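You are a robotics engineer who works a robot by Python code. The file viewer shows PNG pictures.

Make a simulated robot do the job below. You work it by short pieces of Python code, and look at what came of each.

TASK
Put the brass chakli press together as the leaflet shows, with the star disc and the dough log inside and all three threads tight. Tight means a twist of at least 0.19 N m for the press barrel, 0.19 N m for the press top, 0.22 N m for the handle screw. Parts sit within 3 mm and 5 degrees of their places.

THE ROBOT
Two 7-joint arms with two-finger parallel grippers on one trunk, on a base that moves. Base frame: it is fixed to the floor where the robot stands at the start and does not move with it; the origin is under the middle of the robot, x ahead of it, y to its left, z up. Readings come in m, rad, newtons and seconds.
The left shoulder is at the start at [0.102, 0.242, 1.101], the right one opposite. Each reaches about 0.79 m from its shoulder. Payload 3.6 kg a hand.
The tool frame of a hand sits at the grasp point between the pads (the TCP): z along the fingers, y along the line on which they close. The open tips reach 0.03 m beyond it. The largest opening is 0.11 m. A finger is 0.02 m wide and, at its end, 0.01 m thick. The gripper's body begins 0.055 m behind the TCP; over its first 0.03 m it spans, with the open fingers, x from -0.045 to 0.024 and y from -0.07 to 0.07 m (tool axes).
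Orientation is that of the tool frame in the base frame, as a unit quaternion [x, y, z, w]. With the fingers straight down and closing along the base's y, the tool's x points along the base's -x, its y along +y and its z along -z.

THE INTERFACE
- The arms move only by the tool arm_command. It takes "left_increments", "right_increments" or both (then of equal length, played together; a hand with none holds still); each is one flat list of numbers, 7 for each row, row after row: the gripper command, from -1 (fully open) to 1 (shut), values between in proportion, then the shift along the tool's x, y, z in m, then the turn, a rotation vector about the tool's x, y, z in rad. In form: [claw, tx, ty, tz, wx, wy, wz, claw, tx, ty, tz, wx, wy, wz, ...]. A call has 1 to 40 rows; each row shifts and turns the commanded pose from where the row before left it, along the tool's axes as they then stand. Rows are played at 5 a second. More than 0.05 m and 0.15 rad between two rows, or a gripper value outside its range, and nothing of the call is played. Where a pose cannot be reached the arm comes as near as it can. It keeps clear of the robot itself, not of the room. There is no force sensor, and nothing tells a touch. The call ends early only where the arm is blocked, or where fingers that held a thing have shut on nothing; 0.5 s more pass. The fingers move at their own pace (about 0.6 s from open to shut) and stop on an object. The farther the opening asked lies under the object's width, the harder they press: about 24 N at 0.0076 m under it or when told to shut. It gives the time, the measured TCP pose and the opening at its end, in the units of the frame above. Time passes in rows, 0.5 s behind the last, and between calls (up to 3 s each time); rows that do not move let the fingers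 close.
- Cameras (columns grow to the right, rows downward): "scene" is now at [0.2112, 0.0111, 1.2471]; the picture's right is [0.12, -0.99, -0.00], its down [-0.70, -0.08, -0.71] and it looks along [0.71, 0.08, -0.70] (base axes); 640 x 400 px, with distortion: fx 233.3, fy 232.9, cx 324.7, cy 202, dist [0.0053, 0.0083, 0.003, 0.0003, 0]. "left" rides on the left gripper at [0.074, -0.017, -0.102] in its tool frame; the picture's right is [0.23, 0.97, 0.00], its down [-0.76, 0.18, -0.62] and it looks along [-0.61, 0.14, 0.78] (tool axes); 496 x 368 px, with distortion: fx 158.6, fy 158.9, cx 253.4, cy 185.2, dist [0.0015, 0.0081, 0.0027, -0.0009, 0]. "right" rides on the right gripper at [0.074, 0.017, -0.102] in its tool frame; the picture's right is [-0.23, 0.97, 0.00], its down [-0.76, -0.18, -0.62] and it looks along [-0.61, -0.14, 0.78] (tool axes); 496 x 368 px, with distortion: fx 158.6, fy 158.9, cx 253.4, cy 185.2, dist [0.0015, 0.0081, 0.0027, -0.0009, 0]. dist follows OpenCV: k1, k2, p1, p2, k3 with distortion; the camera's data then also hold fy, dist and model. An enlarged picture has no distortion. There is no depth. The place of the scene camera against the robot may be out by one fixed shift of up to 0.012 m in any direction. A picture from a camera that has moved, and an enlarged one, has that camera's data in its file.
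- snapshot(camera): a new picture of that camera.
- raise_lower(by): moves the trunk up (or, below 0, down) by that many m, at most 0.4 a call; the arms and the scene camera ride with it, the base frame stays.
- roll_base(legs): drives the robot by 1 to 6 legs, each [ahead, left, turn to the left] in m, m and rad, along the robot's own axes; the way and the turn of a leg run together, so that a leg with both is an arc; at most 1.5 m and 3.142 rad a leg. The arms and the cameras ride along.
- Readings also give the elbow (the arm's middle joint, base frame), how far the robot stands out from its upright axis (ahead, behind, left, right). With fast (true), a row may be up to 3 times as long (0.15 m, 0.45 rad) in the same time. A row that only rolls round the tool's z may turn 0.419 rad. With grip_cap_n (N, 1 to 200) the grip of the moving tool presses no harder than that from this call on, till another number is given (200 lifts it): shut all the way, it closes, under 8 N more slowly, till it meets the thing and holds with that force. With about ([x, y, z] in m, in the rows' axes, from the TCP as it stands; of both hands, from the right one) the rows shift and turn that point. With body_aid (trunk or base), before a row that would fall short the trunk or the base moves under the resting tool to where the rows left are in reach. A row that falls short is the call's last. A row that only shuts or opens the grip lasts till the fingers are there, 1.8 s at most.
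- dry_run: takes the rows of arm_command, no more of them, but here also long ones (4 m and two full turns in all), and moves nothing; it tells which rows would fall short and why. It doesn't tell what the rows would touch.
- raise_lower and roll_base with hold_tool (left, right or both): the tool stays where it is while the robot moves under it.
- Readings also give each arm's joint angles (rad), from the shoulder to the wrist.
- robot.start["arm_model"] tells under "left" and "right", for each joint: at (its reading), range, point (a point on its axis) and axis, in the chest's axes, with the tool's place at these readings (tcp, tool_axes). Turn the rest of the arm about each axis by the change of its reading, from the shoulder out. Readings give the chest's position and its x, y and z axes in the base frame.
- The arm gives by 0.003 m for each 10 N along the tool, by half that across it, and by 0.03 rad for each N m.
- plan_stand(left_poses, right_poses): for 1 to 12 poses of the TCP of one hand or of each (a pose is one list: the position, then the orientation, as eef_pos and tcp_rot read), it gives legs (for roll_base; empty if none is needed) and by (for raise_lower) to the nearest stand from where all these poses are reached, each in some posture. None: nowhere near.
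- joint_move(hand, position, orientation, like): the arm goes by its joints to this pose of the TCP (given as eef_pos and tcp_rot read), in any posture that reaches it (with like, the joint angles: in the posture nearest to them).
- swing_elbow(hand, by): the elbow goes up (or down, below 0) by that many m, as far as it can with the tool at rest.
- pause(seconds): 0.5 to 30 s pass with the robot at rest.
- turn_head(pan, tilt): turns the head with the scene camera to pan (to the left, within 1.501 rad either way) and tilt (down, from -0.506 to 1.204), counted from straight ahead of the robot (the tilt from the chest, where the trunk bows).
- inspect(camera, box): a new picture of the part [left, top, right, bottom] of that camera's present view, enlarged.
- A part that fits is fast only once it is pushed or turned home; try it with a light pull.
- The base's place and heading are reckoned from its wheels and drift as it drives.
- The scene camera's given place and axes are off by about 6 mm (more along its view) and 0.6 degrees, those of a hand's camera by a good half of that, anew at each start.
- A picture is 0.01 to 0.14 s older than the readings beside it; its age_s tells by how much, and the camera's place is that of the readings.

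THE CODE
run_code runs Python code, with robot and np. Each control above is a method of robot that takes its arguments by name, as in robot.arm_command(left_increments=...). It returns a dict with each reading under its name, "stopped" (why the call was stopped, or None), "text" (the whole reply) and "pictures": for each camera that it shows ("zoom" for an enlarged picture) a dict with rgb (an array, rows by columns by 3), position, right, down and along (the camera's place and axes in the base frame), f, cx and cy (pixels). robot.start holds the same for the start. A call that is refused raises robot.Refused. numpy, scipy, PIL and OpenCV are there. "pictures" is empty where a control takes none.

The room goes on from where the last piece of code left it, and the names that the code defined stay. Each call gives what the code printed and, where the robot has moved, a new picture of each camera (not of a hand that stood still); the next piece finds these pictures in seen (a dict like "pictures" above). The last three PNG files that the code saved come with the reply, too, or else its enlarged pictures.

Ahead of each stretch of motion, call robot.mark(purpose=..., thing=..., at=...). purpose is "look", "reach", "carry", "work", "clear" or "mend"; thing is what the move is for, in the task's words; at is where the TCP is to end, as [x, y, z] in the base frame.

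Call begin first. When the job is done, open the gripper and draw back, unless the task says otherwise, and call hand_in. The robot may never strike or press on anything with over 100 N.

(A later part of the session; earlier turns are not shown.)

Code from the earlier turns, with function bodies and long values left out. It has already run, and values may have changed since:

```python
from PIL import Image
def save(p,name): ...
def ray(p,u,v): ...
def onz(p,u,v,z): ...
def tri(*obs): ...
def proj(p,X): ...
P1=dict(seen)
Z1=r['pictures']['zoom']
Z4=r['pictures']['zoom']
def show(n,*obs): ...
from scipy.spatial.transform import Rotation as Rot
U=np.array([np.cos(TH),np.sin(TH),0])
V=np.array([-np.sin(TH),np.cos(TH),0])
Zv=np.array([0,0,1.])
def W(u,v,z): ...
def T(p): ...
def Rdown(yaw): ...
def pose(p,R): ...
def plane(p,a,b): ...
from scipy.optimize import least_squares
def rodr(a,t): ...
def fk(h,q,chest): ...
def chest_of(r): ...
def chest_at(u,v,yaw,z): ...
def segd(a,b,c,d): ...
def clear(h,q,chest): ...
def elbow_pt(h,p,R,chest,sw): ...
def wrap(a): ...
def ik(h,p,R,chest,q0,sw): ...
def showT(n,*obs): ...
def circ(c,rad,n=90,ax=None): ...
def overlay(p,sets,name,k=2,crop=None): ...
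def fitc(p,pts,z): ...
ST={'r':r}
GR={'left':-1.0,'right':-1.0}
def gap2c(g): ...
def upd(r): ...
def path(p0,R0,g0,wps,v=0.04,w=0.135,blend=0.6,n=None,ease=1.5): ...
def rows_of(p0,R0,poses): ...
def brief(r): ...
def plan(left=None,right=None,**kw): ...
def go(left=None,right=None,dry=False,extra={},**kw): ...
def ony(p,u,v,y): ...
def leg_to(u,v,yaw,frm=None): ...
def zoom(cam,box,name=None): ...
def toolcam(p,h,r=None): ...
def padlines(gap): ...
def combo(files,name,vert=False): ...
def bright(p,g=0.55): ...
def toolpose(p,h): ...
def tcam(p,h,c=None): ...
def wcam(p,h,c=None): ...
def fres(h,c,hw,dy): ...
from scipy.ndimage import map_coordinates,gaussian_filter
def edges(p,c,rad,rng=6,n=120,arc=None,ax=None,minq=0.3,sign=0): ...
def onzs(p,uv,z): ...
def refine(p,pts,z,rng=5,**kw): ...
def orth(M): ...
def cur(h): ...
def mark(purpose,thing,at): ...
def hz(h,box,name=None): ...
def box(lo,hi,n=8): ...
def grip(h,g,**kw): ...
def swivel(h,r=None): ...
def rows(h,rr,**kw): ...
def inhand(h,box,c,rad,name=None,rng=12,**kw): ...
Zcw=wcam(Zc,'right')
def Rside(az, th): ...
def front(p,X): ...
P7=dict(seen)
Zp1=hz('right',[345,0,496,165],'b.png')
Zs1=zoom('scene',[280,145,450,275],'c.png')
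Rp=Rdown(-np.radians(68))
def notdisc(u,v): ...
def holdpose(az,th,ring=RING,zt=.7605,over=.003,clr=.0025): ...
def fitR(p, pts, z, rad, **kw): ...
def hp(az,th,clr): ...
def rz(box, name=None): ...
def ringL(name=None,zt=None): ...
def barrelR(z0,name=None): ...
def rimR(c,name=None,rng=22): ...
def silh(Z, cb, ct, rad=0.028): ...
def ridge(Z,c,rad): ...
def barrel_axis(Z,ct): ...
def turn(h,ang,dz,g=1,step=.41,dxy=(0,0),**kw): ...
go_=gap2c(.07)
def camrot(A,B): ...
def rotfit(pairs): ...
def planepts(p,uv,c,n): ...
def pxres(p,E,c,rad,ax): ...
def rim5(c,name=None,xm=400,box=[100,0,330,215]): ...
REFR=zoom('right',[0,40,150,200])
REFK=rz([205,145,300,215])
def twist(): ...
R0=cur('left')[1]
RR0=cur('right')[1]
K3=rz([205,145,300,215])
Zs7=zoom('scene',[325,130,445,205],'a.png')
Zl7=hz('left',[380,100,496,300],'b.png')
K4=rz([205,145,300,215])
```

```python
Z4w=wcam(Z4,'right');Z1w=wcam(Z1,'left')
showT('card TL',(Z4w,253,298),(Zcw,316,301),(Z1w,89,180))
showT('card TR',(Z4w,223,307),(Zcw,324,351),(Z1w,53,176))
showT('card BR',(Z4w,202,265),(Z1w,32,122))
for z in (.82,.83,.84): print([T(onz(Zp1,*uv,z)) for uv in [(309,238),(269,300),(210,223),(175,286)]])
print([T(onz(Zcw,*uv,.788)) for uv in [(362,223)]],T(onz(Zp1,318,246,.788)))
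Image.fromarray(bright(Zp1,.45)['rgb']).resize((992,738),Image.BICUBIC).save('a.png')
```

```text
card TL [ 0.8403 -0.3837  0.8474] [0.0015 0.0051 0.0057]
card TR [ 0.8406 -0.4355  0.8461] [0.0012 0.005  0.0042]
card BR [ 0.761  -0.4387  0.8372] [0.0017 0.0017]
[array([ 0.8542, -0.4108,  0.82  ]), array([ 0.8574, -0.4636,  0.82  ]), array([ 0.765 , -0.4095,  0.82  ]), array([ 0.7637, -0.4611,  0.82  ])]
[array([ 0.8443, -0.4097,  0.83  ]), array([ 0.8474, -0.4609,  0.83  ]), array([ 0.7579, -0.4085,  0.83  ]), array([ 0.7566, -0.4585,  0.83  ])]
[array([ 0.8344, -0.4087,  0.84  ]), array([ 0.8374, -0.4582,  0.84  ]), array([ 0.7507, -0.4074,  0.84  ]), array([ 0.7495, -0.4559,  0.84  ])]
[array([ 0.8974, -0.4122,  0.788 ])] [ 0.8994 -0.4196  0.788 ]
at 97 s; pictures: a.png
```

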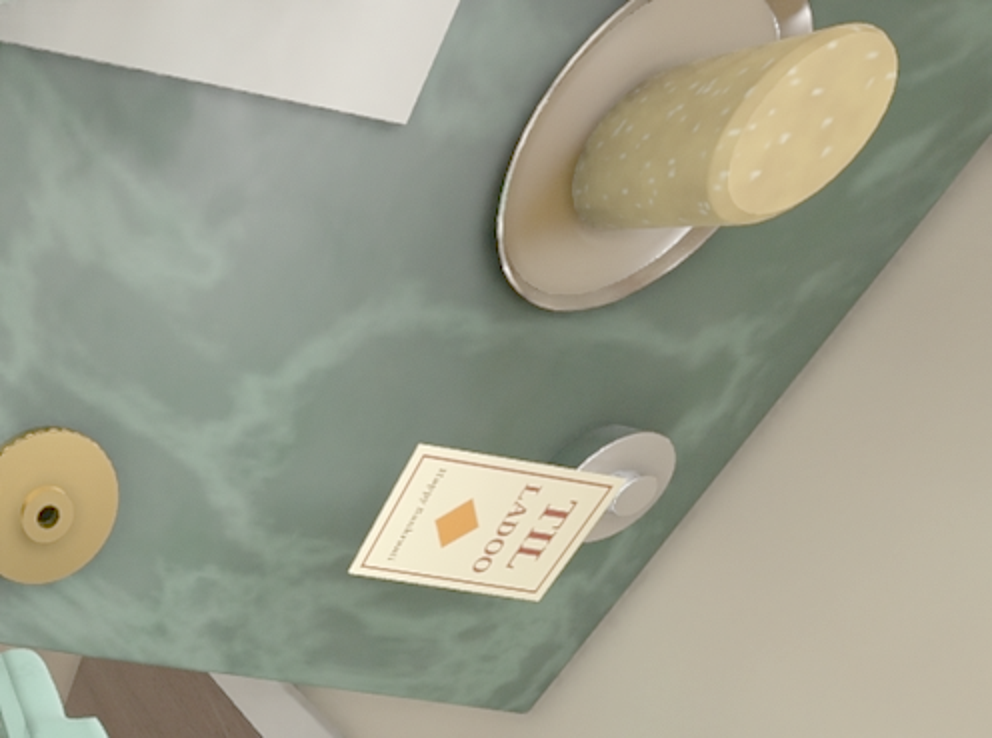

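```python
lb=T(onz(Zl7,153,41,.762));lbb=T(onz(Zl7,238,190,.762));print(lb,lbb)
def handpts(h,gap):
    s=-1 if h=='left' else 1
    o=[box([-.024,-.066,-.1],[.024,.066,-.055],7),box([-.045,-.02,-.1],[-.024,.02,-.058],3),box([.062,s*.017-.018,-.128],[.1,s*.017+.018,-.095],3)]
    for k in (-1,1):
        a,b=sorted((k*gap/2,k*(gap/2+.011)));o.append(box([-.01,a,.005],[.01,b,.03],4));a,b=sorted((k*gap/2,k*(gap/2+.018)));o.append(box([-.011,a,-.055],[.011,b,.005],5))
    for z in np.arange(-.22,-.1,.02): o.append(circ([0,0,z],.045,12))
    return np.vstack(o)
def boxd(X,lo,hi): return np.linalg.norm(np.maximum(0,np.maximum(np.array(lo)-X,X-np.array(hi))),axis=1)
def cyld(X,c,rad,zt): return np.hypot(np.maximum(0,np.linalg.norm(X[:,:2]-c,axis=1)-rad),np.maximum(0,X[:,2]-zt))
def leafd(X):
    a=np.array([lb[0],.76]);e=np.array([.152,.268]);t=np.clip((X[:,[0,2]]-a)@e/(e@e),0,1);d=np.linalg.norm(X[:,[0,2]]-a-t[:,None]*e,axis=1)
    return np.hypot(d,np.maximum(0,np.maximum(lb[1]-X[:,1],X[:,1]-lb[1]-.42)))
OBS=dict(leaf=leafd,table=lambda X:boxd(X,[.39,-.53,.72],[.97,.68,.7605]),card=lambda X:boxd(X,[.735,-.475,.76],[.85,-.39,.843]),
         barrel=lambda X:cyld(X,[.4945,-.3755],.031,.867),top=lambda X:cyld(X,[.63,-.46],.036,.785),dough=lambda X:cyld(X,[.825,-.31],.023,.835),wall=lambda X:.975-X[:,0])
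TM=np.array([U,V,Zv])
def check(left=None,right=None,**kw):
    ps=plan(left,right,**kw);n=len(list(ps.values())[0]);XX={}
    for h in ('left','right'):
        seq=ps.get(h) or [(*cur(h),None)]*n
        XX[h]=[(p+handpts(h,ST['r'][h+'_finger_gap'] if g is None or g>.99 else (1-g)*.055)@R.T)@TM.T for p,R,g in seq]
        if h in ps: print(h,{k:(round(float(min(v:=[f(X).min() for X in XX[h]])),3),int(np.argmin(v))) for k,f in OBS.items()})
    from scipy.spatial.distance import cdist
    print('hands',np.round([cdist(a,b).min() for a,b in zip(XX['left'],XX['right'])],3))
BAR=W(.4945,-.3755,.8663)
def sidehold(az,th,z,back=0,c=None):
    c=BAR if c is None else c;Rs=Rside(np.radians(az),np.radians(th));return np.array([c[0],c[1],z])-(.012+back)*Rs[:,2],Rs
pr,Rr_=cur('right');pl,Rl_=cur('left');g8=gap2c(.085)
sv=dict(GR);GR['left']=GR['right']=g8
a=dict(right=[(pr-.05*Rr_[:,2],Rr_),(W(.60,-.485,.885),Rside(np.radians(112),np.radians(58))),(W(.795,-.455,.92),Rdown(-np.radians(85))),(W(.825,-.31,.905),Rdown(-np.radians(85)),gap2c(.07))],
       left=[(pl+[0,0,.035],Rl_),(W(.44,-.37,.93),Rside(np.radians(65),np.radians(75))),(W(.41,-.385,.89),Rside(np.radians(20),np.radians(45))),sidehold(8,12,.815,.075)])
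check(**a);d=go(dry=True,**a);GR.update(sv)
```

```text
[ 0.5415 -0.3055  0.762 ] [ 0.7332 -0.3106  0.762 ]
left {'leaf': (0.066, 0), 'table': (0.057, 21), 'card': (0.194, 0), 'barrel': (0.011, 0), 'top': (0.126, 0), 'dough': (0.26, 0), 'wall': (0.413, 0)}
right {'leaf': (0.045, 0), 'table': (0.007, 0), 'card': (0.026, 11), 'barrel': (0.011, 0), 'top': (0.015, 0), 'dough': (0.042, 21), 'wall': (0.082, 21)}
hands [0.034 0.057 0.065 0.065 0.072 0.067 0.07  0.083 0.107 0.121 0.142 0.164
 0.19  0.218 0.249 0.274 0.289 0.3   0.312 0.326 0.341 0.344]
22 rows every row is in reach
at 97 s; pictures: scene
```

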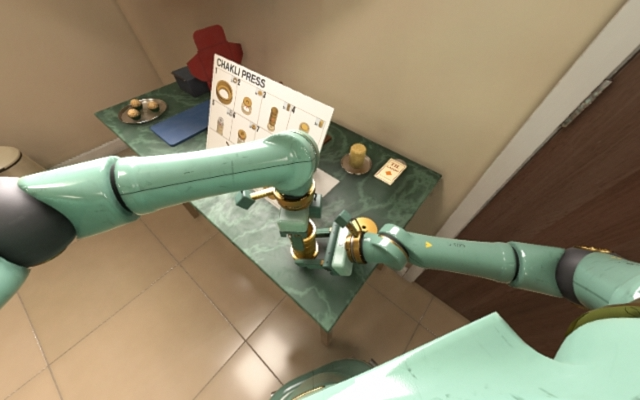

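```python
mark('clear','press barrel',cur('left')[0])
r=upd(robot.arm_command(left_increments=[g8,0,0,0,0,0,0]*2,right_increments=[1,0,0,0,0,0,0,g8,0,0,0,0,0,0]));GR['left']=GR['right']=g8
mark('reach','dough log',W(.825,-.31,.905))
r=go(**a)
Zd1=hz('right',[195,85,310,185],'a.png')
Zl8=hz('left',[150,0,380,200],'b.png')
```

```text
t 103.1 stopped None base [0.3048, -0.66, 1.161] chest [0.3318, -0.6022, 1.1652]
left uvz [ 0.4127 -0.3864  0.8311] z [ 0.9685  0.137  -0.2079] x [0.2051 0.0346 0.9781] gap 0.0848 
   q [1.045, 0.628, -1.99, 2.1, -0.681, -0.995, -1.068] elbow [ 0.0158 -0.2441  0.9838]
right uvz [ 0.8256 -0.3102  0.9041] z [-0.0015 -0.0042 -1.    ] x [-0.0882  0.9961 -0.0041] gap 0.071 
   q [1.485, 0.515, -1.222, 0.833, -2.51, 1.932, -0.986] elbow [ 0.7192 -0.582   1.0971]
at 103 s; pictures: scene, right, left, a.png, b.png
```

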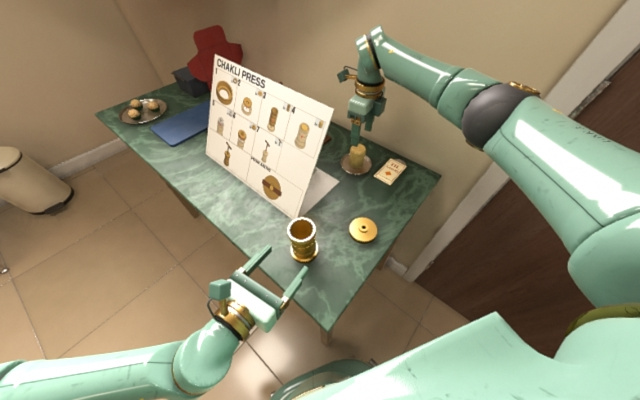

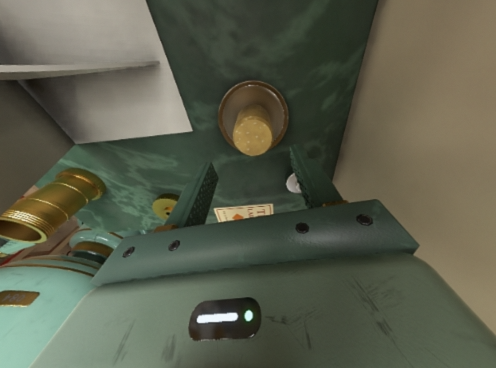

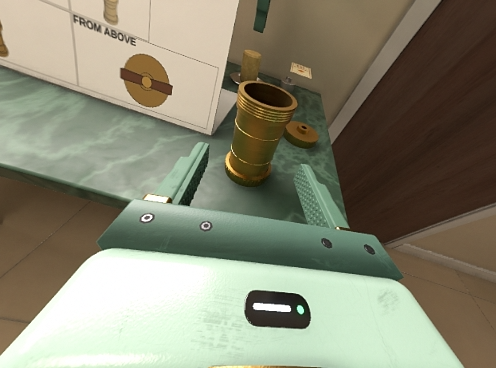

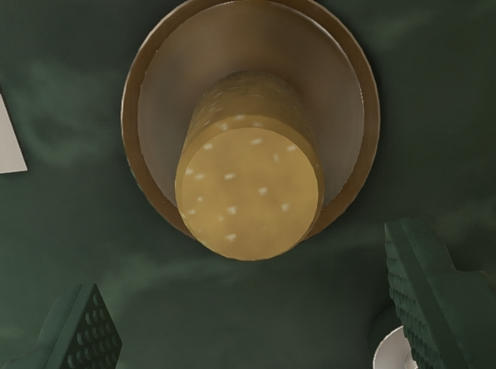

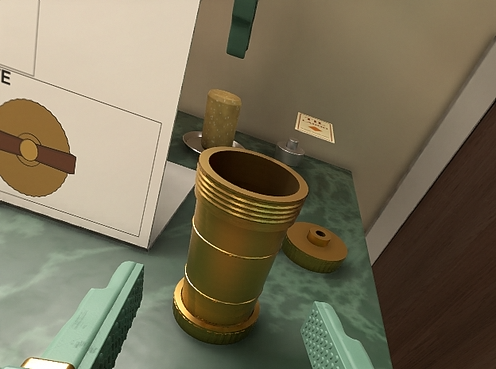

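```python
Zl9=hz('left',[225,35,320,100],'a.png');Zl10=hz('left',[265,105,335,160],'b.png')
for z in (.825,.83,.835):
    a=refine(Zd1,[(176,195),(248,127),(319,195),(248,260)],z,rng=3);print(T(a[0]),a[1],a[3])
b=fitR(Zl8,[(209,160),(225,151),(265,158),(301,188),(285,196),(240,183)],.866,.025,rng=3);print('barrel',T(b[0]),b[1])
def fit5(Z,c,rad,sign=1,arc=None,rgs=(6,3,2),w=.02):
    x=np.r_[c,0,0]
    for rg in rgs:
        E=edges(Z,x[:3],rad,rg,n=200,ax=np.r_[x[3:],1],arc=arc,sign=sign)
        s=least_squares(lambda y:np.r_[pxres(Z,E,y[:3],rad,np.r_[y[3:],1]),y[3:]/w],x,loss='cauchy',f_scale=.4,x_scale=1e-3);x=s.x
    return x[:3],x[3:],(int((np.abs(s.fun[:-2])<.6).sum()),len(E))
Zl11=hz('left',[220,65,320,135]);b=fit5(Zl11,b[0],.025);print(T(b[0]),b[1:])
```

```text
[ 0.827  -0.3076  0.825 ] 0.02159866600047655 (92, 103, 0.14)
[ 0.8273 -0.3056  0.83  ] 0.020989279145409486 (92, 103, 0.14)
[ 0.8276 -0.3036  0.835 ] 0.0203824003839155 (92, 103, 0.13)
barrel [ 0.4985 -0.3765  0.8651] (116, 120, 0.18)
[ 0.4978 -0.3767  0.8653] (array([-0.001 , -0.0004]), (200, 200))
at 103 s; pictures: a.png, b.png
```

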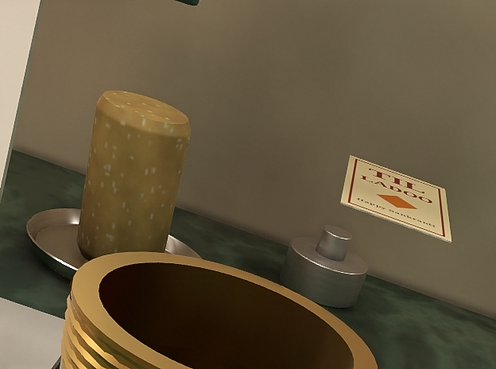

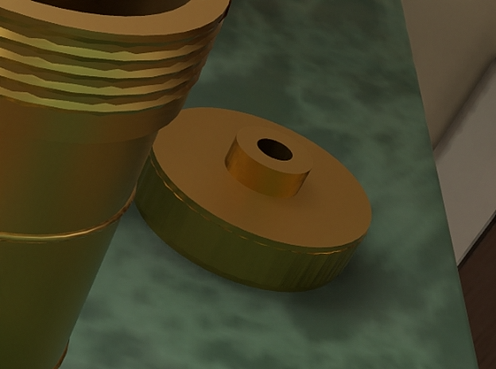

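```python
dt=showT('dough top',(Zl9,145,106),(Zd1,248,195));kt=showT('knob',(Zl9,338,231),(Zp1,318,246));bt=showT('boss',(Zl10,275,149),(Zp1,24,258))
print(T(onz(Zl9,338,231,.792)),T(onz(Zl10,275,149,.784)))
def at(c,z): return np.array([c[0],c[1],z])
dt=onz(Zl9,145,106,dt[2]);k0=onz(Zl9,338,231,.793);print(T(dt),T(k0))
overlay(bright(Zl9),[circ(dt,.0205),circ(at(dt,dt[2]-.004),.023),circ(at(dt,dt[2]-.07),.022),circ(k0,.008,30),circ(at(k0,.779),.0244),circ(at(k0,.7605),.0244)],'a.png',k=3,crop=[60,70,400,320])
b0=onz(Zl10,275,149,.784)
overlay(bright(Zl10),[circ(b0,.0055,30),circ(b0,.012,40),circ(at(b0,.776),.012,40),circ(at(b0,.776),.035),circ(at(b0,.7605),.035)],'b.png',k=3,crop=[110,80,400,320])
```

```text
dough top [ 0.8271 -0.3049  0.8289] [0.0001 0.0001]
knob [ 0.8962 -0.4179  0.7911] [0.0013 0.0013]
boss [ 0.6319 -0.4603  0.7828] [0.0013 0.0013]
[ 0.8919 -0.4163  0.792 ] [ 0.629  -0.4583  0.784 ]
[ 0.8272 -0.3049  0.8289] [ 0.8876 -0.416   0.793 ]
at 103 s; pictures: a.png, b.png
```

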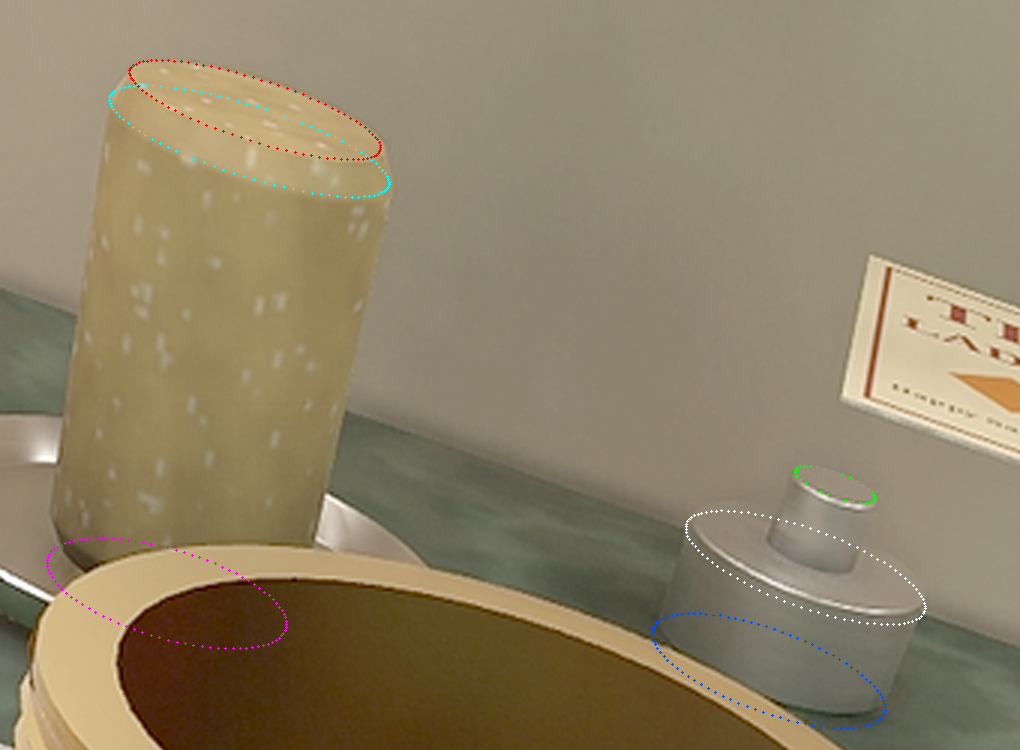

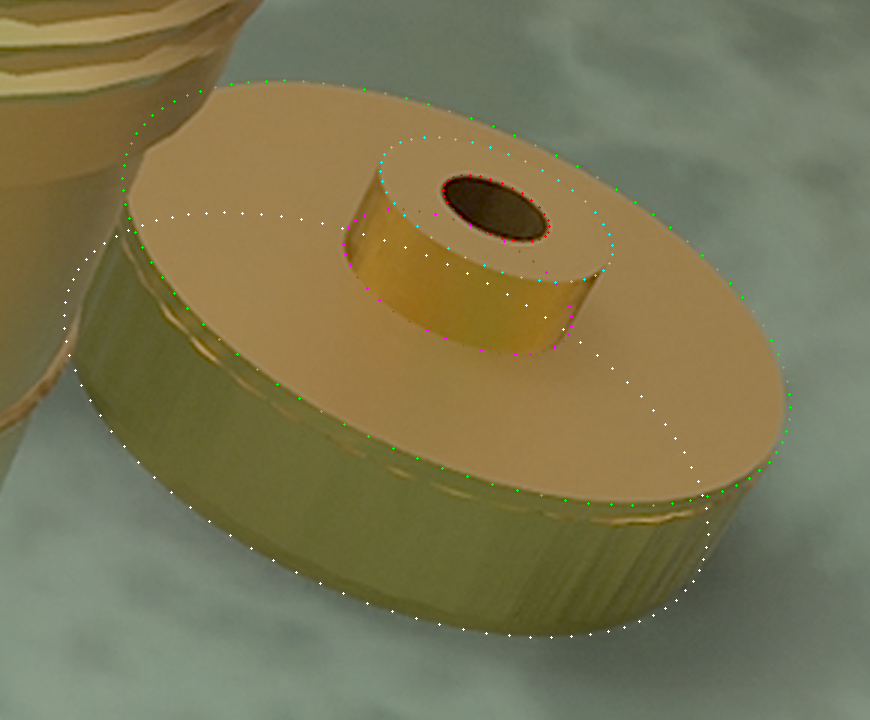

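```python
BAR=W(.4975,-.3767,.866);pdg=W(.8273,-.3056,.844)
mark('reach','dough log',pdg)
r=go(right=[(pdg+[0,0,.025],Rdown(-np.radians(85)),gap2c(.066)),(pdg,None,gap2c(.06))],left=[(*sidehold(8,12,.815,0),gap2c(.075))],v=0.025)
Zd2=hz('right',[195,110,310,205],'a.png');q=tcam(Zd2,'right')
b=fitR(q,proj(q,circ([0,0,.014],.021,6)),.014,.021,rng=14);print('dough in tool',b)
Zl12=hz('left',[170,0,400,215],'b.png');t,R=Zl12['tool']
b=fit5(Zl12,BAR,.025,rgs=(16,8,4,2));print(T(b[0]),b[1:],R.T@(at(b[0],.815)-t))
```

```text
t 104.8 stopped None base [0.3048, -0.6599, 1.161] chest [0.3317, -0.6021, 1.1652]
left uvz [ 0.4862 -0.3791  0.8188] z [ 0.9678  0.1362 -0.2116] x [0.2094 0.0303 0.9774] gap 0.0757 
   q [1.063, 0.428, -1.916, 1.871, -0.597, -0.925, -1.079] elbow [ 0.0817 -0.2525  0.9702]
right uvz [ 0.8261 -0.3047  0.8438] z [ 0.0028 -0.0029 -1.    ] x [-0.0882  0.9961 -0.0031] gap 0.0588 
   q [1.401, 0.426, -1.197, 0.661, -2.487, 1.768, -0.986] elbow [ 0.7016 -0.5619  1.0772]
dough in tool (array([-0.0016,  0.0009,  0.015 ]), (101, 103, 0.09))
[ 0.4969 -0.3771  0.8658] (array([ 0.0006, -0.0026]), (200, 200)) [-0.0009  0.0004  0.0128]
at 105 s; pictures: scene, right, left, a.png, b.png
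```

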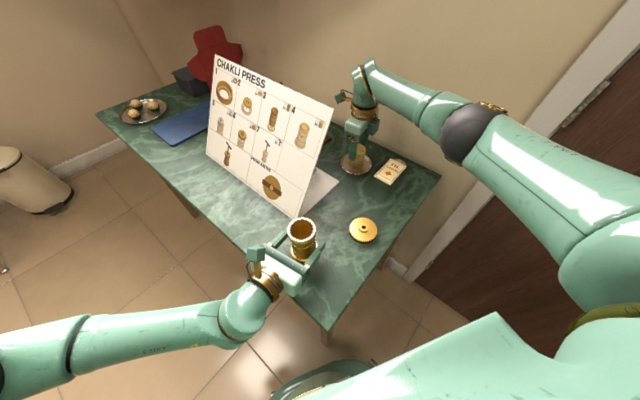

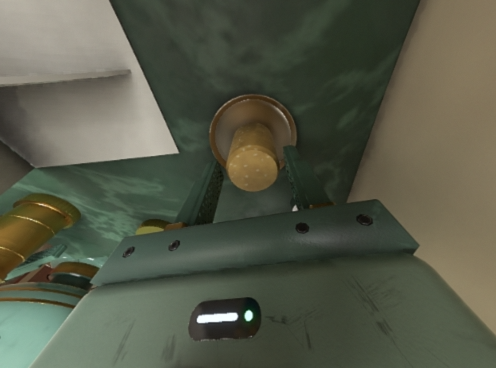

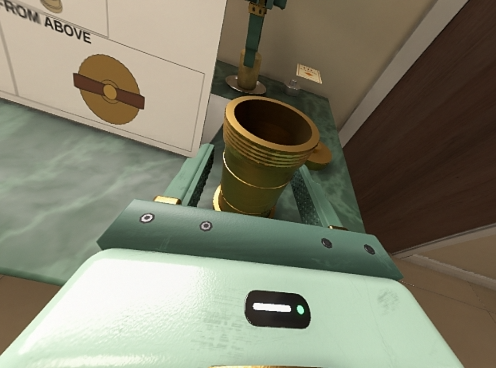

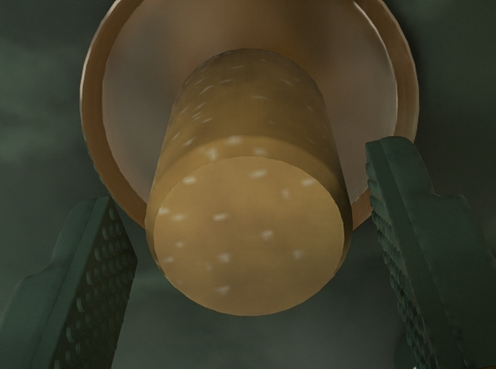

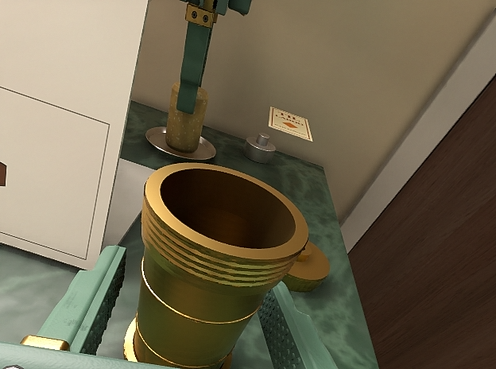

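```python
mark('reach','press barrel (to steady it)',cur('left')[0])
r=grip('left',1.0,grip_cap_n=200)
mark('reach','dough log',pdg)
r=grip('right',1.0,grip_cap_n=8)
Zd3=hz('right',[195,110,310,205],'a.png');q=tcam(Zd3,'right')
b=fitR(q,proj(q,circ([-.0015,0,.015],.021,6)),.015,.021,rng=8);print('dough in tool',b);DT=b[0]
Zl12=hz('left',[170,0,400,215]);b=fit5(Zl12,BAR,.025,rgs=(16,8,4,2));print(T(b[0]),b[1:]);BAR=b[0]
tg=at(BAR,.968)-Rp@[DT[0],DT[1],0]
a=dict(right=[(pdg+[0,0,.05],Rdown(-np.radians(85))),(W(.80,-.345,.965),Rdown(-np.radians(85))),(W(.70,-.42,.975),Rdown(-np.radians(80))),(tg,Rp)])
check(**a);d=go(dry=True,**a)
```

```text
grip left 0.0546 None
grip right 0.0462 None
dough in tool (array([-0.0021, -0.0002,  0.0147]), (97, 99, 0.1))
[ 0.4966 -0.3765  0.8653] (array([-0.0018, -0.0014]), (200, 200))
right {'leaf': (0.041, 6), 'table': (0.065, 0), 'card': (0.071, 0), 'barrel': (0.071, 13), 'top': (0.158, 9), 'dough': (0.0, 0), 'wall': (0.081, 0)}
hands [0.266 0.278 0.28  0.275 0.257 0.23  0.205 0.18  0.155 0.134 0.121 0.091
 0.06  0.049]
14 rows every row is in reach
at 108 s; pictures: scene, right, left, a.png
```

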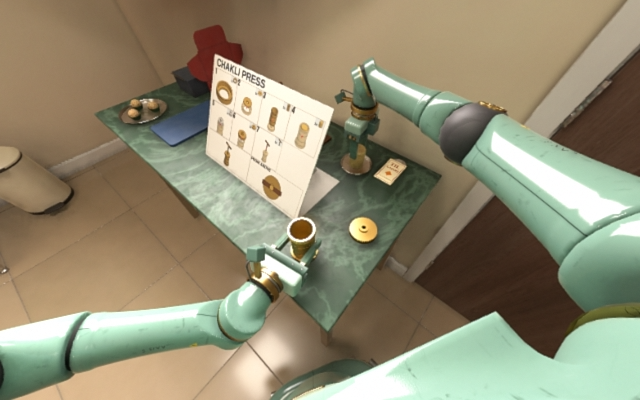

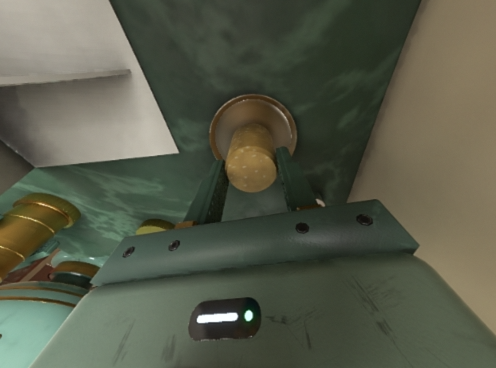

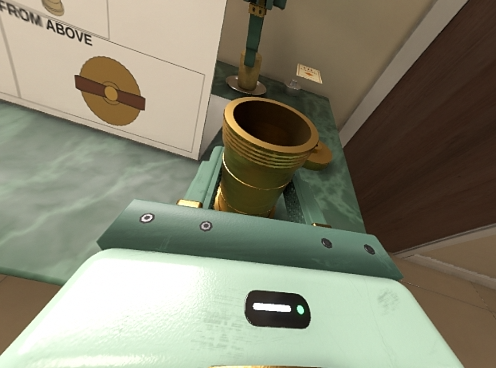

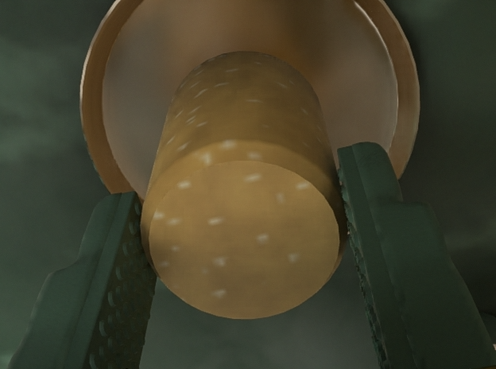

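```python
brief(ST['r']);t,R=cur('left');print(T(t),T(R[:,0]),T(R[:,1]),T(R[:,2]))
save(Zl12,'a.png');print(T(onz(wcam(seen['left'],'left'),198,158,.762)))
```

```text
t 107.5 stopped None base [0.3048, -0.6599, 1.161] chest [0.3318, -0.6019, 1.1647]
left uvz [ 0.4857 -0.3786  0.8193] z [ 0.9685  0.1368 -0.2081] x [0.2067 0.0247 0.9781] gap 0.0546 
   q [1.08, 0.424, -1.934, 1.876, -0.586, -0.941, -1.068] elbow [ 0.0847 -0.2509  0.9725]
right uvz [ 0.8261 -0.3046  0.8435] z [-0.0015 -0.0042 -1.    ] x [-0.0898  0.996  -0.0041] gap 0.0462 
   q [1.405, 0.424, -1.199, 0.654, -2.485, 1.772, -0.991] elbow [ 0.7018 -0.567   1.0741]
[ 0.4846 -0.378   0.8187] [0.2077 0.0258 0.9779] [ 0.1402 -0.9901 -0.0036] [ 0.9681  0.1378 -0.2092]
[ 0.5466 -0.3026  0.762 ]
at 108 s; pictures: a.png
```

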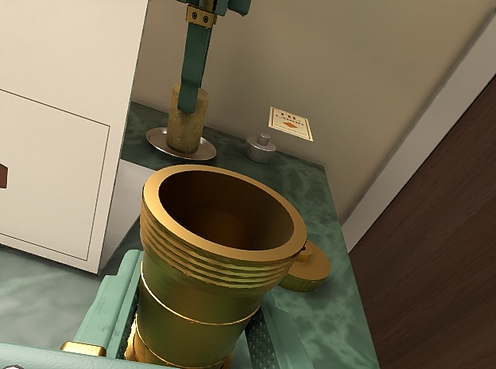

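```python
mark('carry','dough log',tg)
r=go(**a)
Zd4=hz('right',[195,85,310,200],'a.png');q=tcam(Zd4,'right')
b=fitR(q,proj(q,circ(DT,.021,6)),.015,.021,rng=8);print('dough in tool',b)
Zl13=hz('left',[190,0,390,175],'b.png')
```

```text
t 110.9 stopped None base [0.3049, -0.6599, 1.161] chest [0.3331, -0.6025, 1.1638]
left uvz [ 0.4856 -0.3786  0.8193] z [ 0.9683  0.1381 -0.2083] x [0.2067 0.0262 0.9781] gap 0.0546 
   q [1.082, 0.424, -1.932, 1.88, -0.583, -0.944, -1.072] elbow [ 0.0832 -0.2502  0.9724]
right uvz [ 0.4963 -0.3757  0.9683] z [ 0.0065  0.0051 -1.    ] x [-0.3702  0.9289  0.0023] gap 0.0462 
   q [1.52, 0.456, -1.335, 2.002, -2.494, 2.224, -0.208] elbow [ 0.7101 -0.5642  1.1053]
dough in tool (array([-0.002 , -0.0003,  0.0146]), (105, 109, 0.09))
at 111 s; pictures: scene, right, a.png, b.png
```

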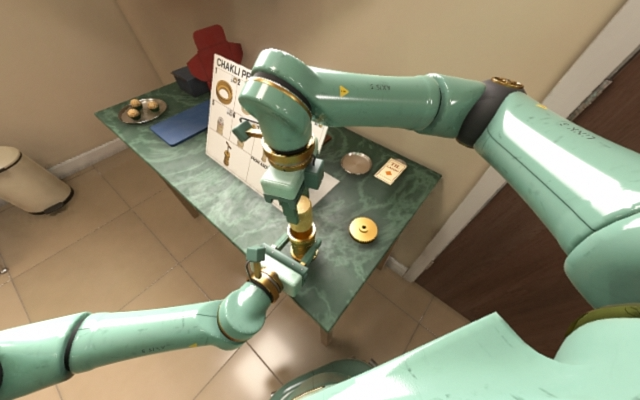

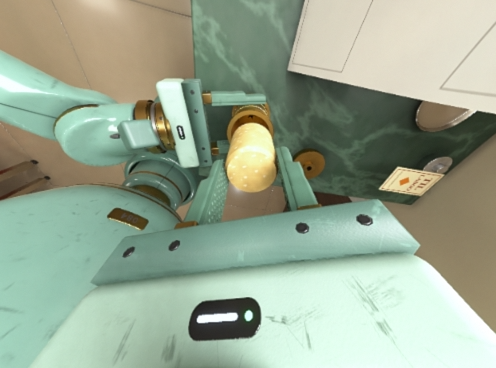

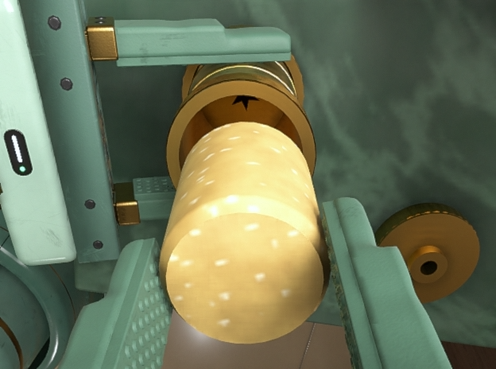

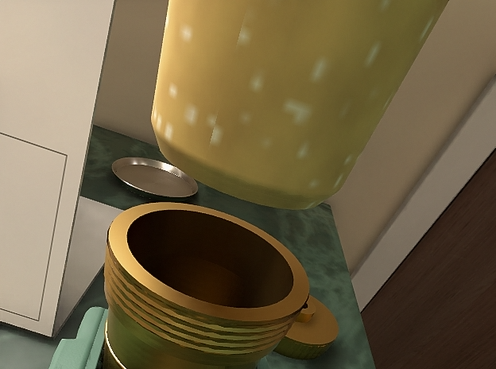

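```python
def edgept(Z,u,v,du,dv,n=7):
    im=gaussian_filter(np.asarray(Z['rgb']).astype(float),(.7,.7,0));s=np.arange(-n,n+.01,.25)
    pr=np.array([map_coordinates(im[...,k],[v+s*dv,u+s*du],order=1) for k in range(3)]);g=np.linalg.norm(pr[:,4:]-pr[:,:-4],axis=0);j=g.argmax()+2
    return u+s[j]*du,v+s[j]*dv
def vcyl(Z,a,b,rad,n=6):
    a=edgept(Z,*a,1,0,n);b=edgept(Z,*b,1,0,n);o,d1=ray(Z,*a);_,d2=ray(Z,*b)
    e1=d1/np.linalg.norm(d1[:2]);e2=d2/np.linalg.norm(d2[:2]);h=np.arccos(e1[:2]@e2[:2])/2;m=(e1+e2)[:2];m/=np.linalg.norm(m);D=rad/np.sin(h)
    return np.r_[o[:2]+D*m,o[2]+D*np.cos(h)*(e1[2]+e2[2])/2]
print(T(vcyl(Zl13,(154,100),(355,165),.023)),T(vcyl(Zl13,(167,10),(425,45),.023)))
b=fit5(Zl13,BAR,.025);print('rim L',T(b[0]),b[1:]);BAR=b[0]
t,R=Zd4['tool']
b=refine(Zd4,[(180,160),(195,112),(242,94),(290,118),(303,152)],.8658,rng=3,arc=lambda u,v:v<150,sign=1);print('rim R',T(b[0]),b[1],b[3],R.T@(b[0]-t))
q=tcam(Zd4,'right');b=refine(q,[(195,148),(215,128),(245,122),(275,130),(297,150)],.0785,rng=3,arc=lambda u,v:v<146,sign=-1);print('dough low in tool',b[0],b[1],b[3],T(t+R@b[0]))
```

```text
[ 0.4968 -0.377   0.8959] [ 0.4964 -0.377   0.9116]
rim L [ 0.497  -0.3769  0.8657] (array([-0.0005, -0.0011]), (200, 200))
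rim R [ 0.4957 -0.3779  0.8658] 0.024909595943585734 (54, 54, 0.07) [-0.001  -0.0023  0.1024]
dough low in tool [-0.0027 -0.0006  0.0785] 0.023728704979407836 (33, 33, 0.06) [ 0.4977 -0.379   0.8897]
at 111 s; pictures: none, as the robot has not moved
```

```python
t,R=cur('right');p=t-.0012*U
mark('carry','dough log',at(p,.8985))
r=go(right=[(at(p,.955),R),(at(p,.8985),R)],v=0.018)
Zd5=hz('right',[195,110,310,205],'a.png');q=tcam(Zd5,'right')
b=fitR(q,proj(q,circ(DT,.021,6)),.015,.021,rng=8);print('dough in tool',b)
Zl13=hz('left',[190,0,390,175],'b.png')
```

```text
t 112.5 stopped None base [0.3048, -0.6599, 1.161] chest [0.333, -0.6026, 1.1641]
left uvz [ 0.4856 -0.3786  0.8193] z [ 0.9683  0.1381 -0.2083] x [0.2067 0.0262 0.9781] gap 0.0546 
   q [1.082, 0.424, -1.932, 1.88, -0.583, -0.944, -1.072] elbow [ 0.0832 -0.2502  0.9724]
right uvz [ 0.4949 -0.3749  0.8982] z [ 0.0037  0.0047 -1.    ] x [-0.3702  0.9289  0.003 ] gap 0.0462 
   q [1.41, 0.459, -1.438, 1.967, -2.546, 2.051, -0.141] elbow [ 0.7063 -0.5698  1.0697]
dough in tool (array([-0.002 , -0.0003,  0.0146]), (97, 100, 0.08))
at 112 s; pictures: scene, right, a.png, b.png
```

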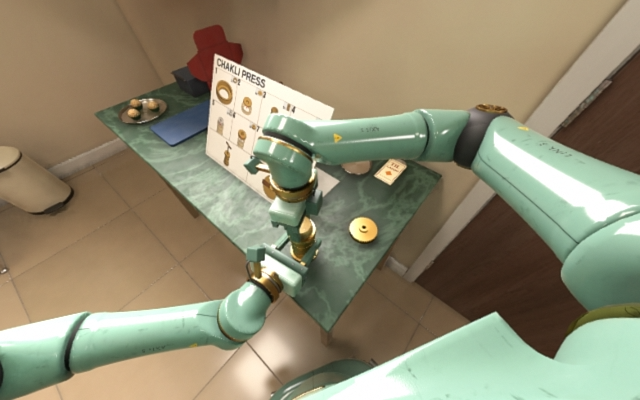

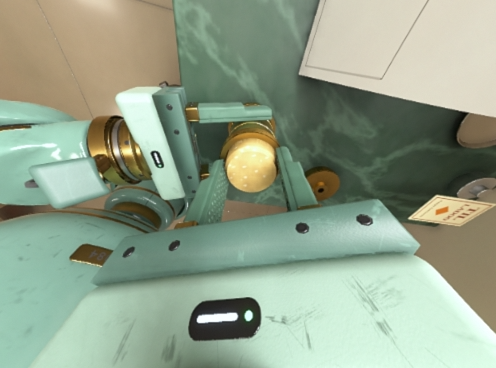

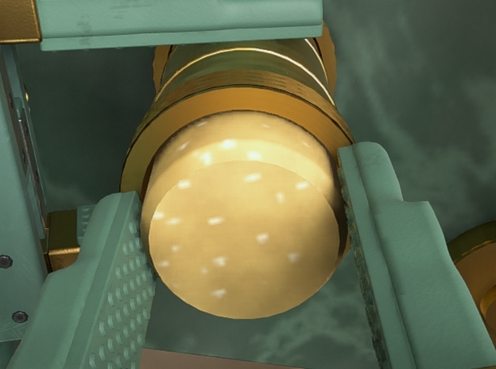

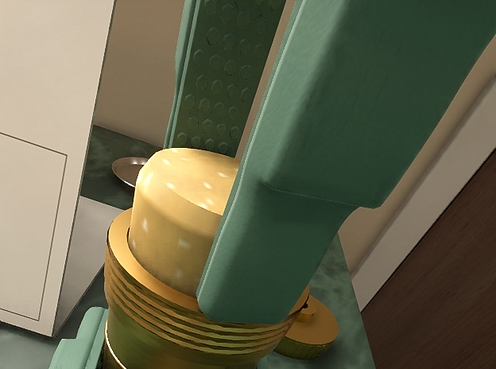

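```python
mark('clear','dough log',cur('right')[0])
r=grip('right',gap2c(.056))
Zd6=hz('right',[195,110,310,205],'a.png')
del OBS['dough']
OBS['barrel']=lambda X:cyld(X,T(BAR)[:2],.031,.867)
Rq=Rdown(-np.radians(70))
a=dict(right=[(at(cur('right')[0],.925),None),(W(.62,-.45,.935),Rq,gap2c(.045)),(W(.78,-.445,.92),Rq),(W(.895,-.42,.905),Rq,gap2c(.036)),(W(.897,-.418,.865),Rq)])
check(**a);d=go(dry=True,**a)
```

```text
grip right 0.0564 None
right {'leaf': (0.036, 6), 'table': (0.075, 13), 'card': (0.016, 13), 'barrel': (0.014, 0), 'top': (0.113, 6), 'wall': (0.008, 13)}
hands [0.033 0.054 0.072 0.085 0.107 0.131 0.161 0.193 0.228 0.264 0.294 0.322
 0.324 0.32 ]
14 rows every row is in reach
at 113 s; pictures: scene, right, a.png
```

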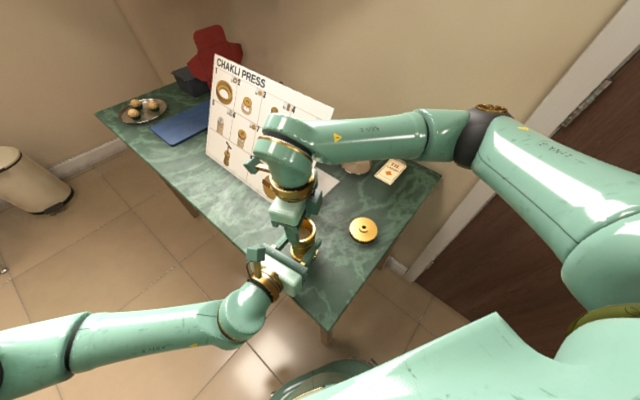

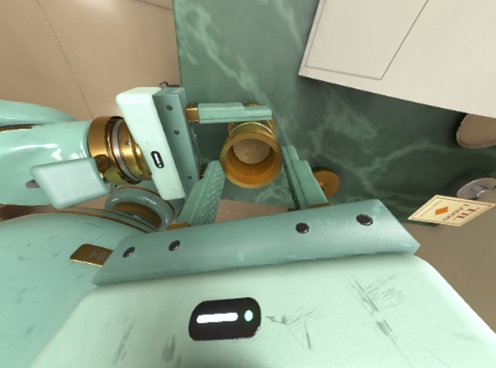

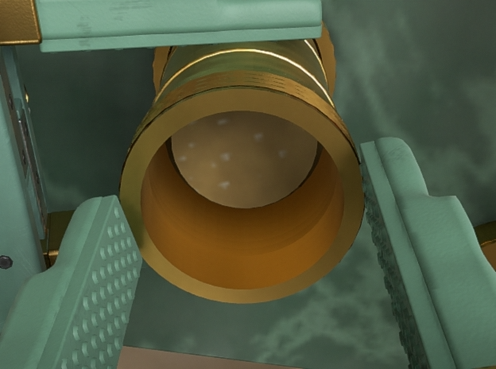

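```python
b=fitR(Zd6,[(173,150),(195,190),(245,208),(295,190),(317,150)],.834,.021,rng=3,arc=lambda u,v:v>150,sign=-1);print('dough top',T(b[0]),b[1])
b=fitR(Zd6,[(142,200),(240,111),(343,198),(245,290)],.866,.025,rng=3);print('rim',T(b[0]),b[1]);BARR=b[0]
print('wall',T(onz(P7['scene'],405,275,0)),T(onz(P1['scene'],100,270,0)),T(onz(P1['scene'],600,269,0)),'table back',T(onz(Zp1,265,355,.7605)))
Rq=Rdown(-np.radians(30))
a=dict(right=[(at(cur('right')[0],.925),None),(W(.62,-.44,.935),Rdown(-np.radians(52)),gap2c(.045)),(W(.78,-.435,.92),Rq),(W(.893,-.42,.905),Rq,gap2c(.036)),(W(.897,-.418,.862),Rq)])
check(**a);d=go(dry=True,**a)
if 'every row' in d['text']:
    mark('reach','piston',W(.897,-.418,.862));r=go(**a)
    Zp2=hz('right',[205,100,300,175],'a.png')
    Zl14=hz('left',[255,35,340,105],'b.png')
```

```text
dough top [ 0.4957 -0.3761  0.8311] (56, 56, 0.08)
rim [ 0.4956 -0.3776  0.8652] (114, 114, 0.06)
wall [ 0.9793 -0.6267  0.    ] [1.0407 1.663  0.    ] [ 0.9997 -2.0651  0.    ] table back [ 0.9589 -0.5431  0.7605]
right {'leaf': (0.045, 7), 'table': (0.072, 13), 'card': (0.023, 12), 'barrel': (0.014, 0), 'top': (0.113, 6), 'wall': (0.024, 13)}
hands [0.033 0.054 0.072 0.086 0.11  0.137 0.168 0.203 0.24  0.275 0.304 0.328
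 0.325 0.321]
14 rows every row is in reach
t 116.5 stopped None base [0.3048, -0.6599, 1.161] chest [0.333, -0.6027, 1.1641]
left uvz [ 0.4855 -0.3787  0.8193] z [ 0.9681  0.1396 -0.2081] x [0.2066 0.025  0.9781] gap 0.0546 
   q [1.082, 0.424, -1.934, 1.88, -0.581, -0.944, -1.072] elbow [ 0.0832 -0.2502  0.9724]
right uvz [ 0.897  -0.4207  0.8593] z [-0.0044 -0.0006 -1.    ] x [-0.8682  0.4962  0.0035] gap 0.0351 
   q [1.508, 0.845, -1.538, 1.007, -2.114, 1.639, -1.927] elbow [ 0.7655 -0.6711  1.1085]
at 117 s; pictures: scene, right, a.png, b.png
```

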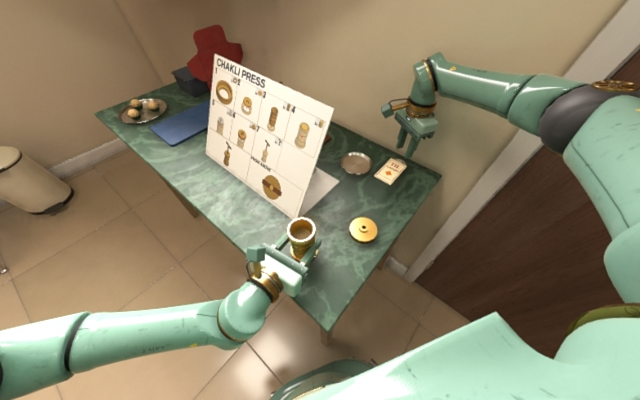

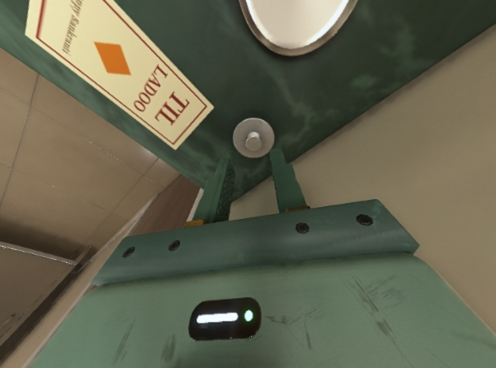

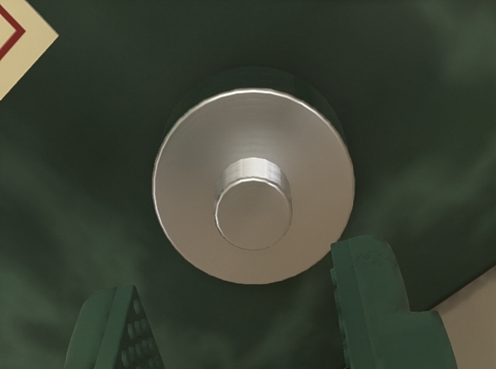

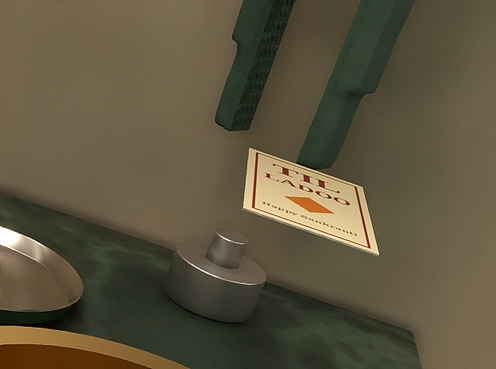

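```python
t,R=Zp2['tool'];print(T(t))
kt=showT('knob',(Zl14,232,236),(Zp2,253,214))
for z in (.777,.779,.781):
    b=refine(Zp2,[(152,186),(252,88),(355,186),(252,285)],z,rng=3,sign=-1);print(T(b[0]),b[1],b[3],R.T@(b[0]-t))
for z in (.789,.791,.793):
    c=fitc(Zp2,[(215,214),(253,178),(292,214),(253,250)],z);print('knob',T(c[0]),c[1])
print('card',T(onz(Zp2,58,36,.84)))
showT('card corner',(Zl14,249,148),(Zp2,58,36))
print('tip',proj(Zl14,[t+R@[x,.0175,.03] for x in (-.0095,.0095)]))
```

```text
[ 0.8965 -0.4204  0.8592]
knob [ 0.8964 -0.4177  0.7905] [0.0001 0.0001]
[ 0.897  -0.4184  0.777 ] 0.02423296317566921 (119, 119, 0.1) [0.0002 0.0022 0.0822]
[ 0.8964 -0.4178  0.779 ] 0.023964828436253447 (119, 119, 0.1) [0.001  0.0024 0.0802]
[ 0.8958 -0.4173  0.781 ] 0.02369658483028817 (119, 119, 0.1) [0.0018 0.0026 0.0782]
knob [ 0.8972 -0.4183  0.789 ] 0.008747944845607616
knob [ 0.8965 -0.4178  0.791 ] 0.0086442805547777
knob [ 0.8959 -0.4172  0.793 ] 0.008540616263902496
card [ 0.8432 -0.4053  0.84  ]
card corner [ 0.8432 -0.4067  0.8346] [0.0003 0.0003]
tip [[251.3515 128.9214]
 [232.074  130.0455]]
at 117 s; pictures: none, as the robot has not moved
```

```python
pp=W(.8965,-.418,.8106)
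mark('reach','piston',pp)
r=go(right=[(pp,Rq,gap2c(.03))],v=0.02)
Zp3=hz('right',[205,120,300,200],'a.png');q=tcam(Zp3,'right')
Zl14=hz('left',[255,35,340,105],'b.png')
b=fitR(q,proj(q,circ([0,0,.032],.024,6)),.032,.024,rng=12,sign=-1);print('piston in tool',b)
```

```text
t 117.9 stopped None base [0.3048, -0.66, 1.161] chest [0.3308, -0.6038, 1.1645]
left uvz [ 0.4836 -0.3787  0.8188] z [ 0.9683  0.1381 -0.2083] x [0.2067 0.0262 0.9781] gap 0.0546 
   q [1.082, 0.422, -1.934, 1.876, -0.581, -0.941, -1.072] elbow [ 0.0832 -0.2502  0.9724]
right uvz [ 0.896  -0.417   0.8213] z [-0.0095 -0.0031 -1.    ] x [-0.8662  0.4996  0.0067] gap 0.0303 
   q [1.435, 0.775, -1.525, 0.885, -2.087, 1.56, -1.944] elbow [ 0.7566 -0.656   1.0913]
piston in tool (array([-0.0008, -0.0015,  0.0331]), (61, 68, 0.22))
at 118 s; pictures: scene, right, a.png, b.png
```

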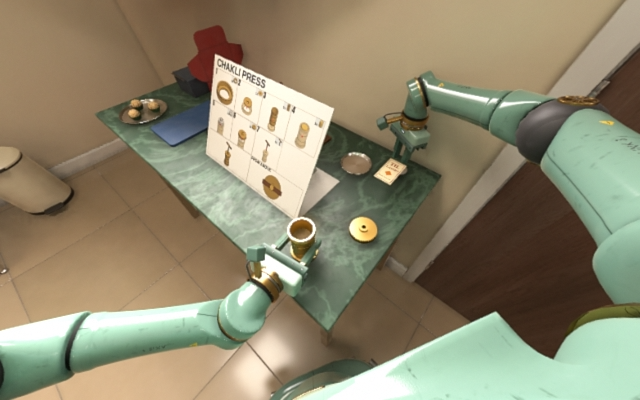

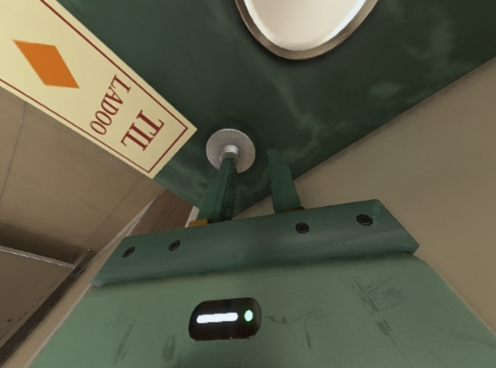

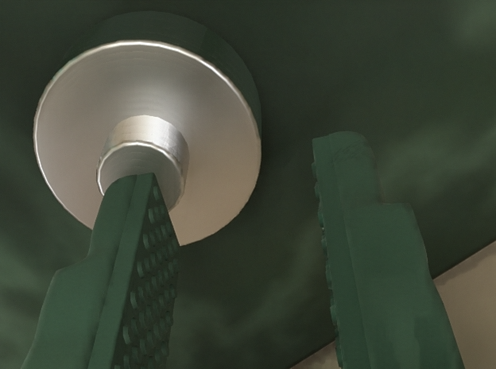

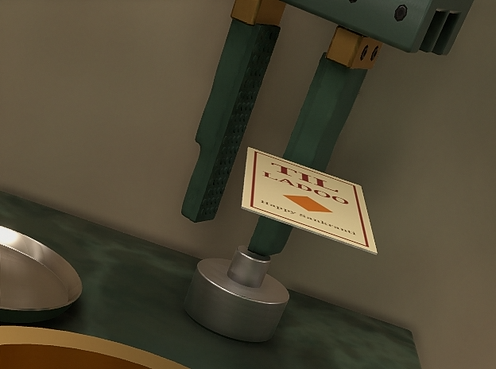

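```python
print(r['text'])
t,R=Zp3['tool'];print(T(t))
b=fitR(Zp3,[(34,140),(70,62),(140,41),(225,75),(261,150),(235,215)],.7785,.024,rng=3,sign=-1,arc=lambda u,v:v<215);print(T(b[0]),b[1],R.T@(b[0]-t))
b5=fit5(Zp3,b[0],.024,sign=-1,arc=lambda u,v:v<215,w=1);print(T(b5[0]),b5[1:])
kt=showT('knob',(Zl14,253,252),(Zp3,141,182));print(R.T@(kt-t))
Zs8=zoom('scene',[360,100,460,200],'a.png')
Zl15=hz('left',[270,60,320,105]);Image.fromarray(bright(Zl15)['rgb']).resize((992,738),Image.BICUBIC).save('b.png')
```

```text
clock: 117.9
left_eef_pos: [0.5294, -0.3114, 0.8188]
left_tcp_rot: [0.77, 0.105, 0.623, -0.087]
left_finger_gap: 0.0546
left_joint angles: [1.082, 0.422, -1.934, 1.876, -0.581, -0.941, -1.072]
left_elbow: [0.1156, -0.237, 0.9724]
right_eef_pos: [0.9433, -0.2948, 0.8213]
right_tcp_rot: [0.194, 0.981, -0.003, -0.004]
right_finger_gap: 0.0303
right_joint angles: [1.435, 0.775, -1.525, 0.885, -2.087, 1.56, -1.944]
right_elbow: [0.8367, -0.5502, 1.0913]
right joints allow a turn about the tool's z of: [5.061, -1.047]
trunk travel left (down, up): [-0.278, 0.485]
robot x, y, heading: [0.3048, -0.66, 1.161]
stands out: [0.646, 0.299, 0.412, 0.508]
chest position: [0.3308, -0.6038, 1.1645]
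chest axes: [[0.3971, 0.9024, -0.1671], [-0.9154, 0.4026, -0.0009], [0.0664, 0.1533, 0.9859]]
head pan, tilt: [-0.353, 0.922]
[ 0.8963 -0.4168  0.8215]
[ 0.8803 -0.4301  0.7784] (86, 86, 0.13) [ 0.0071 -0.0192  0.0432]
[ 0.8801 -0.4299  0.7789] (array([ 0.0073, -0.0225]), (122, 142))
knob [ 0.8802 -0.4294  0.7908] [0.0004 0.0004]
[ 0.0075 -0.0188  0.0308]
at 118 s; pictures: a.png, b.png
```

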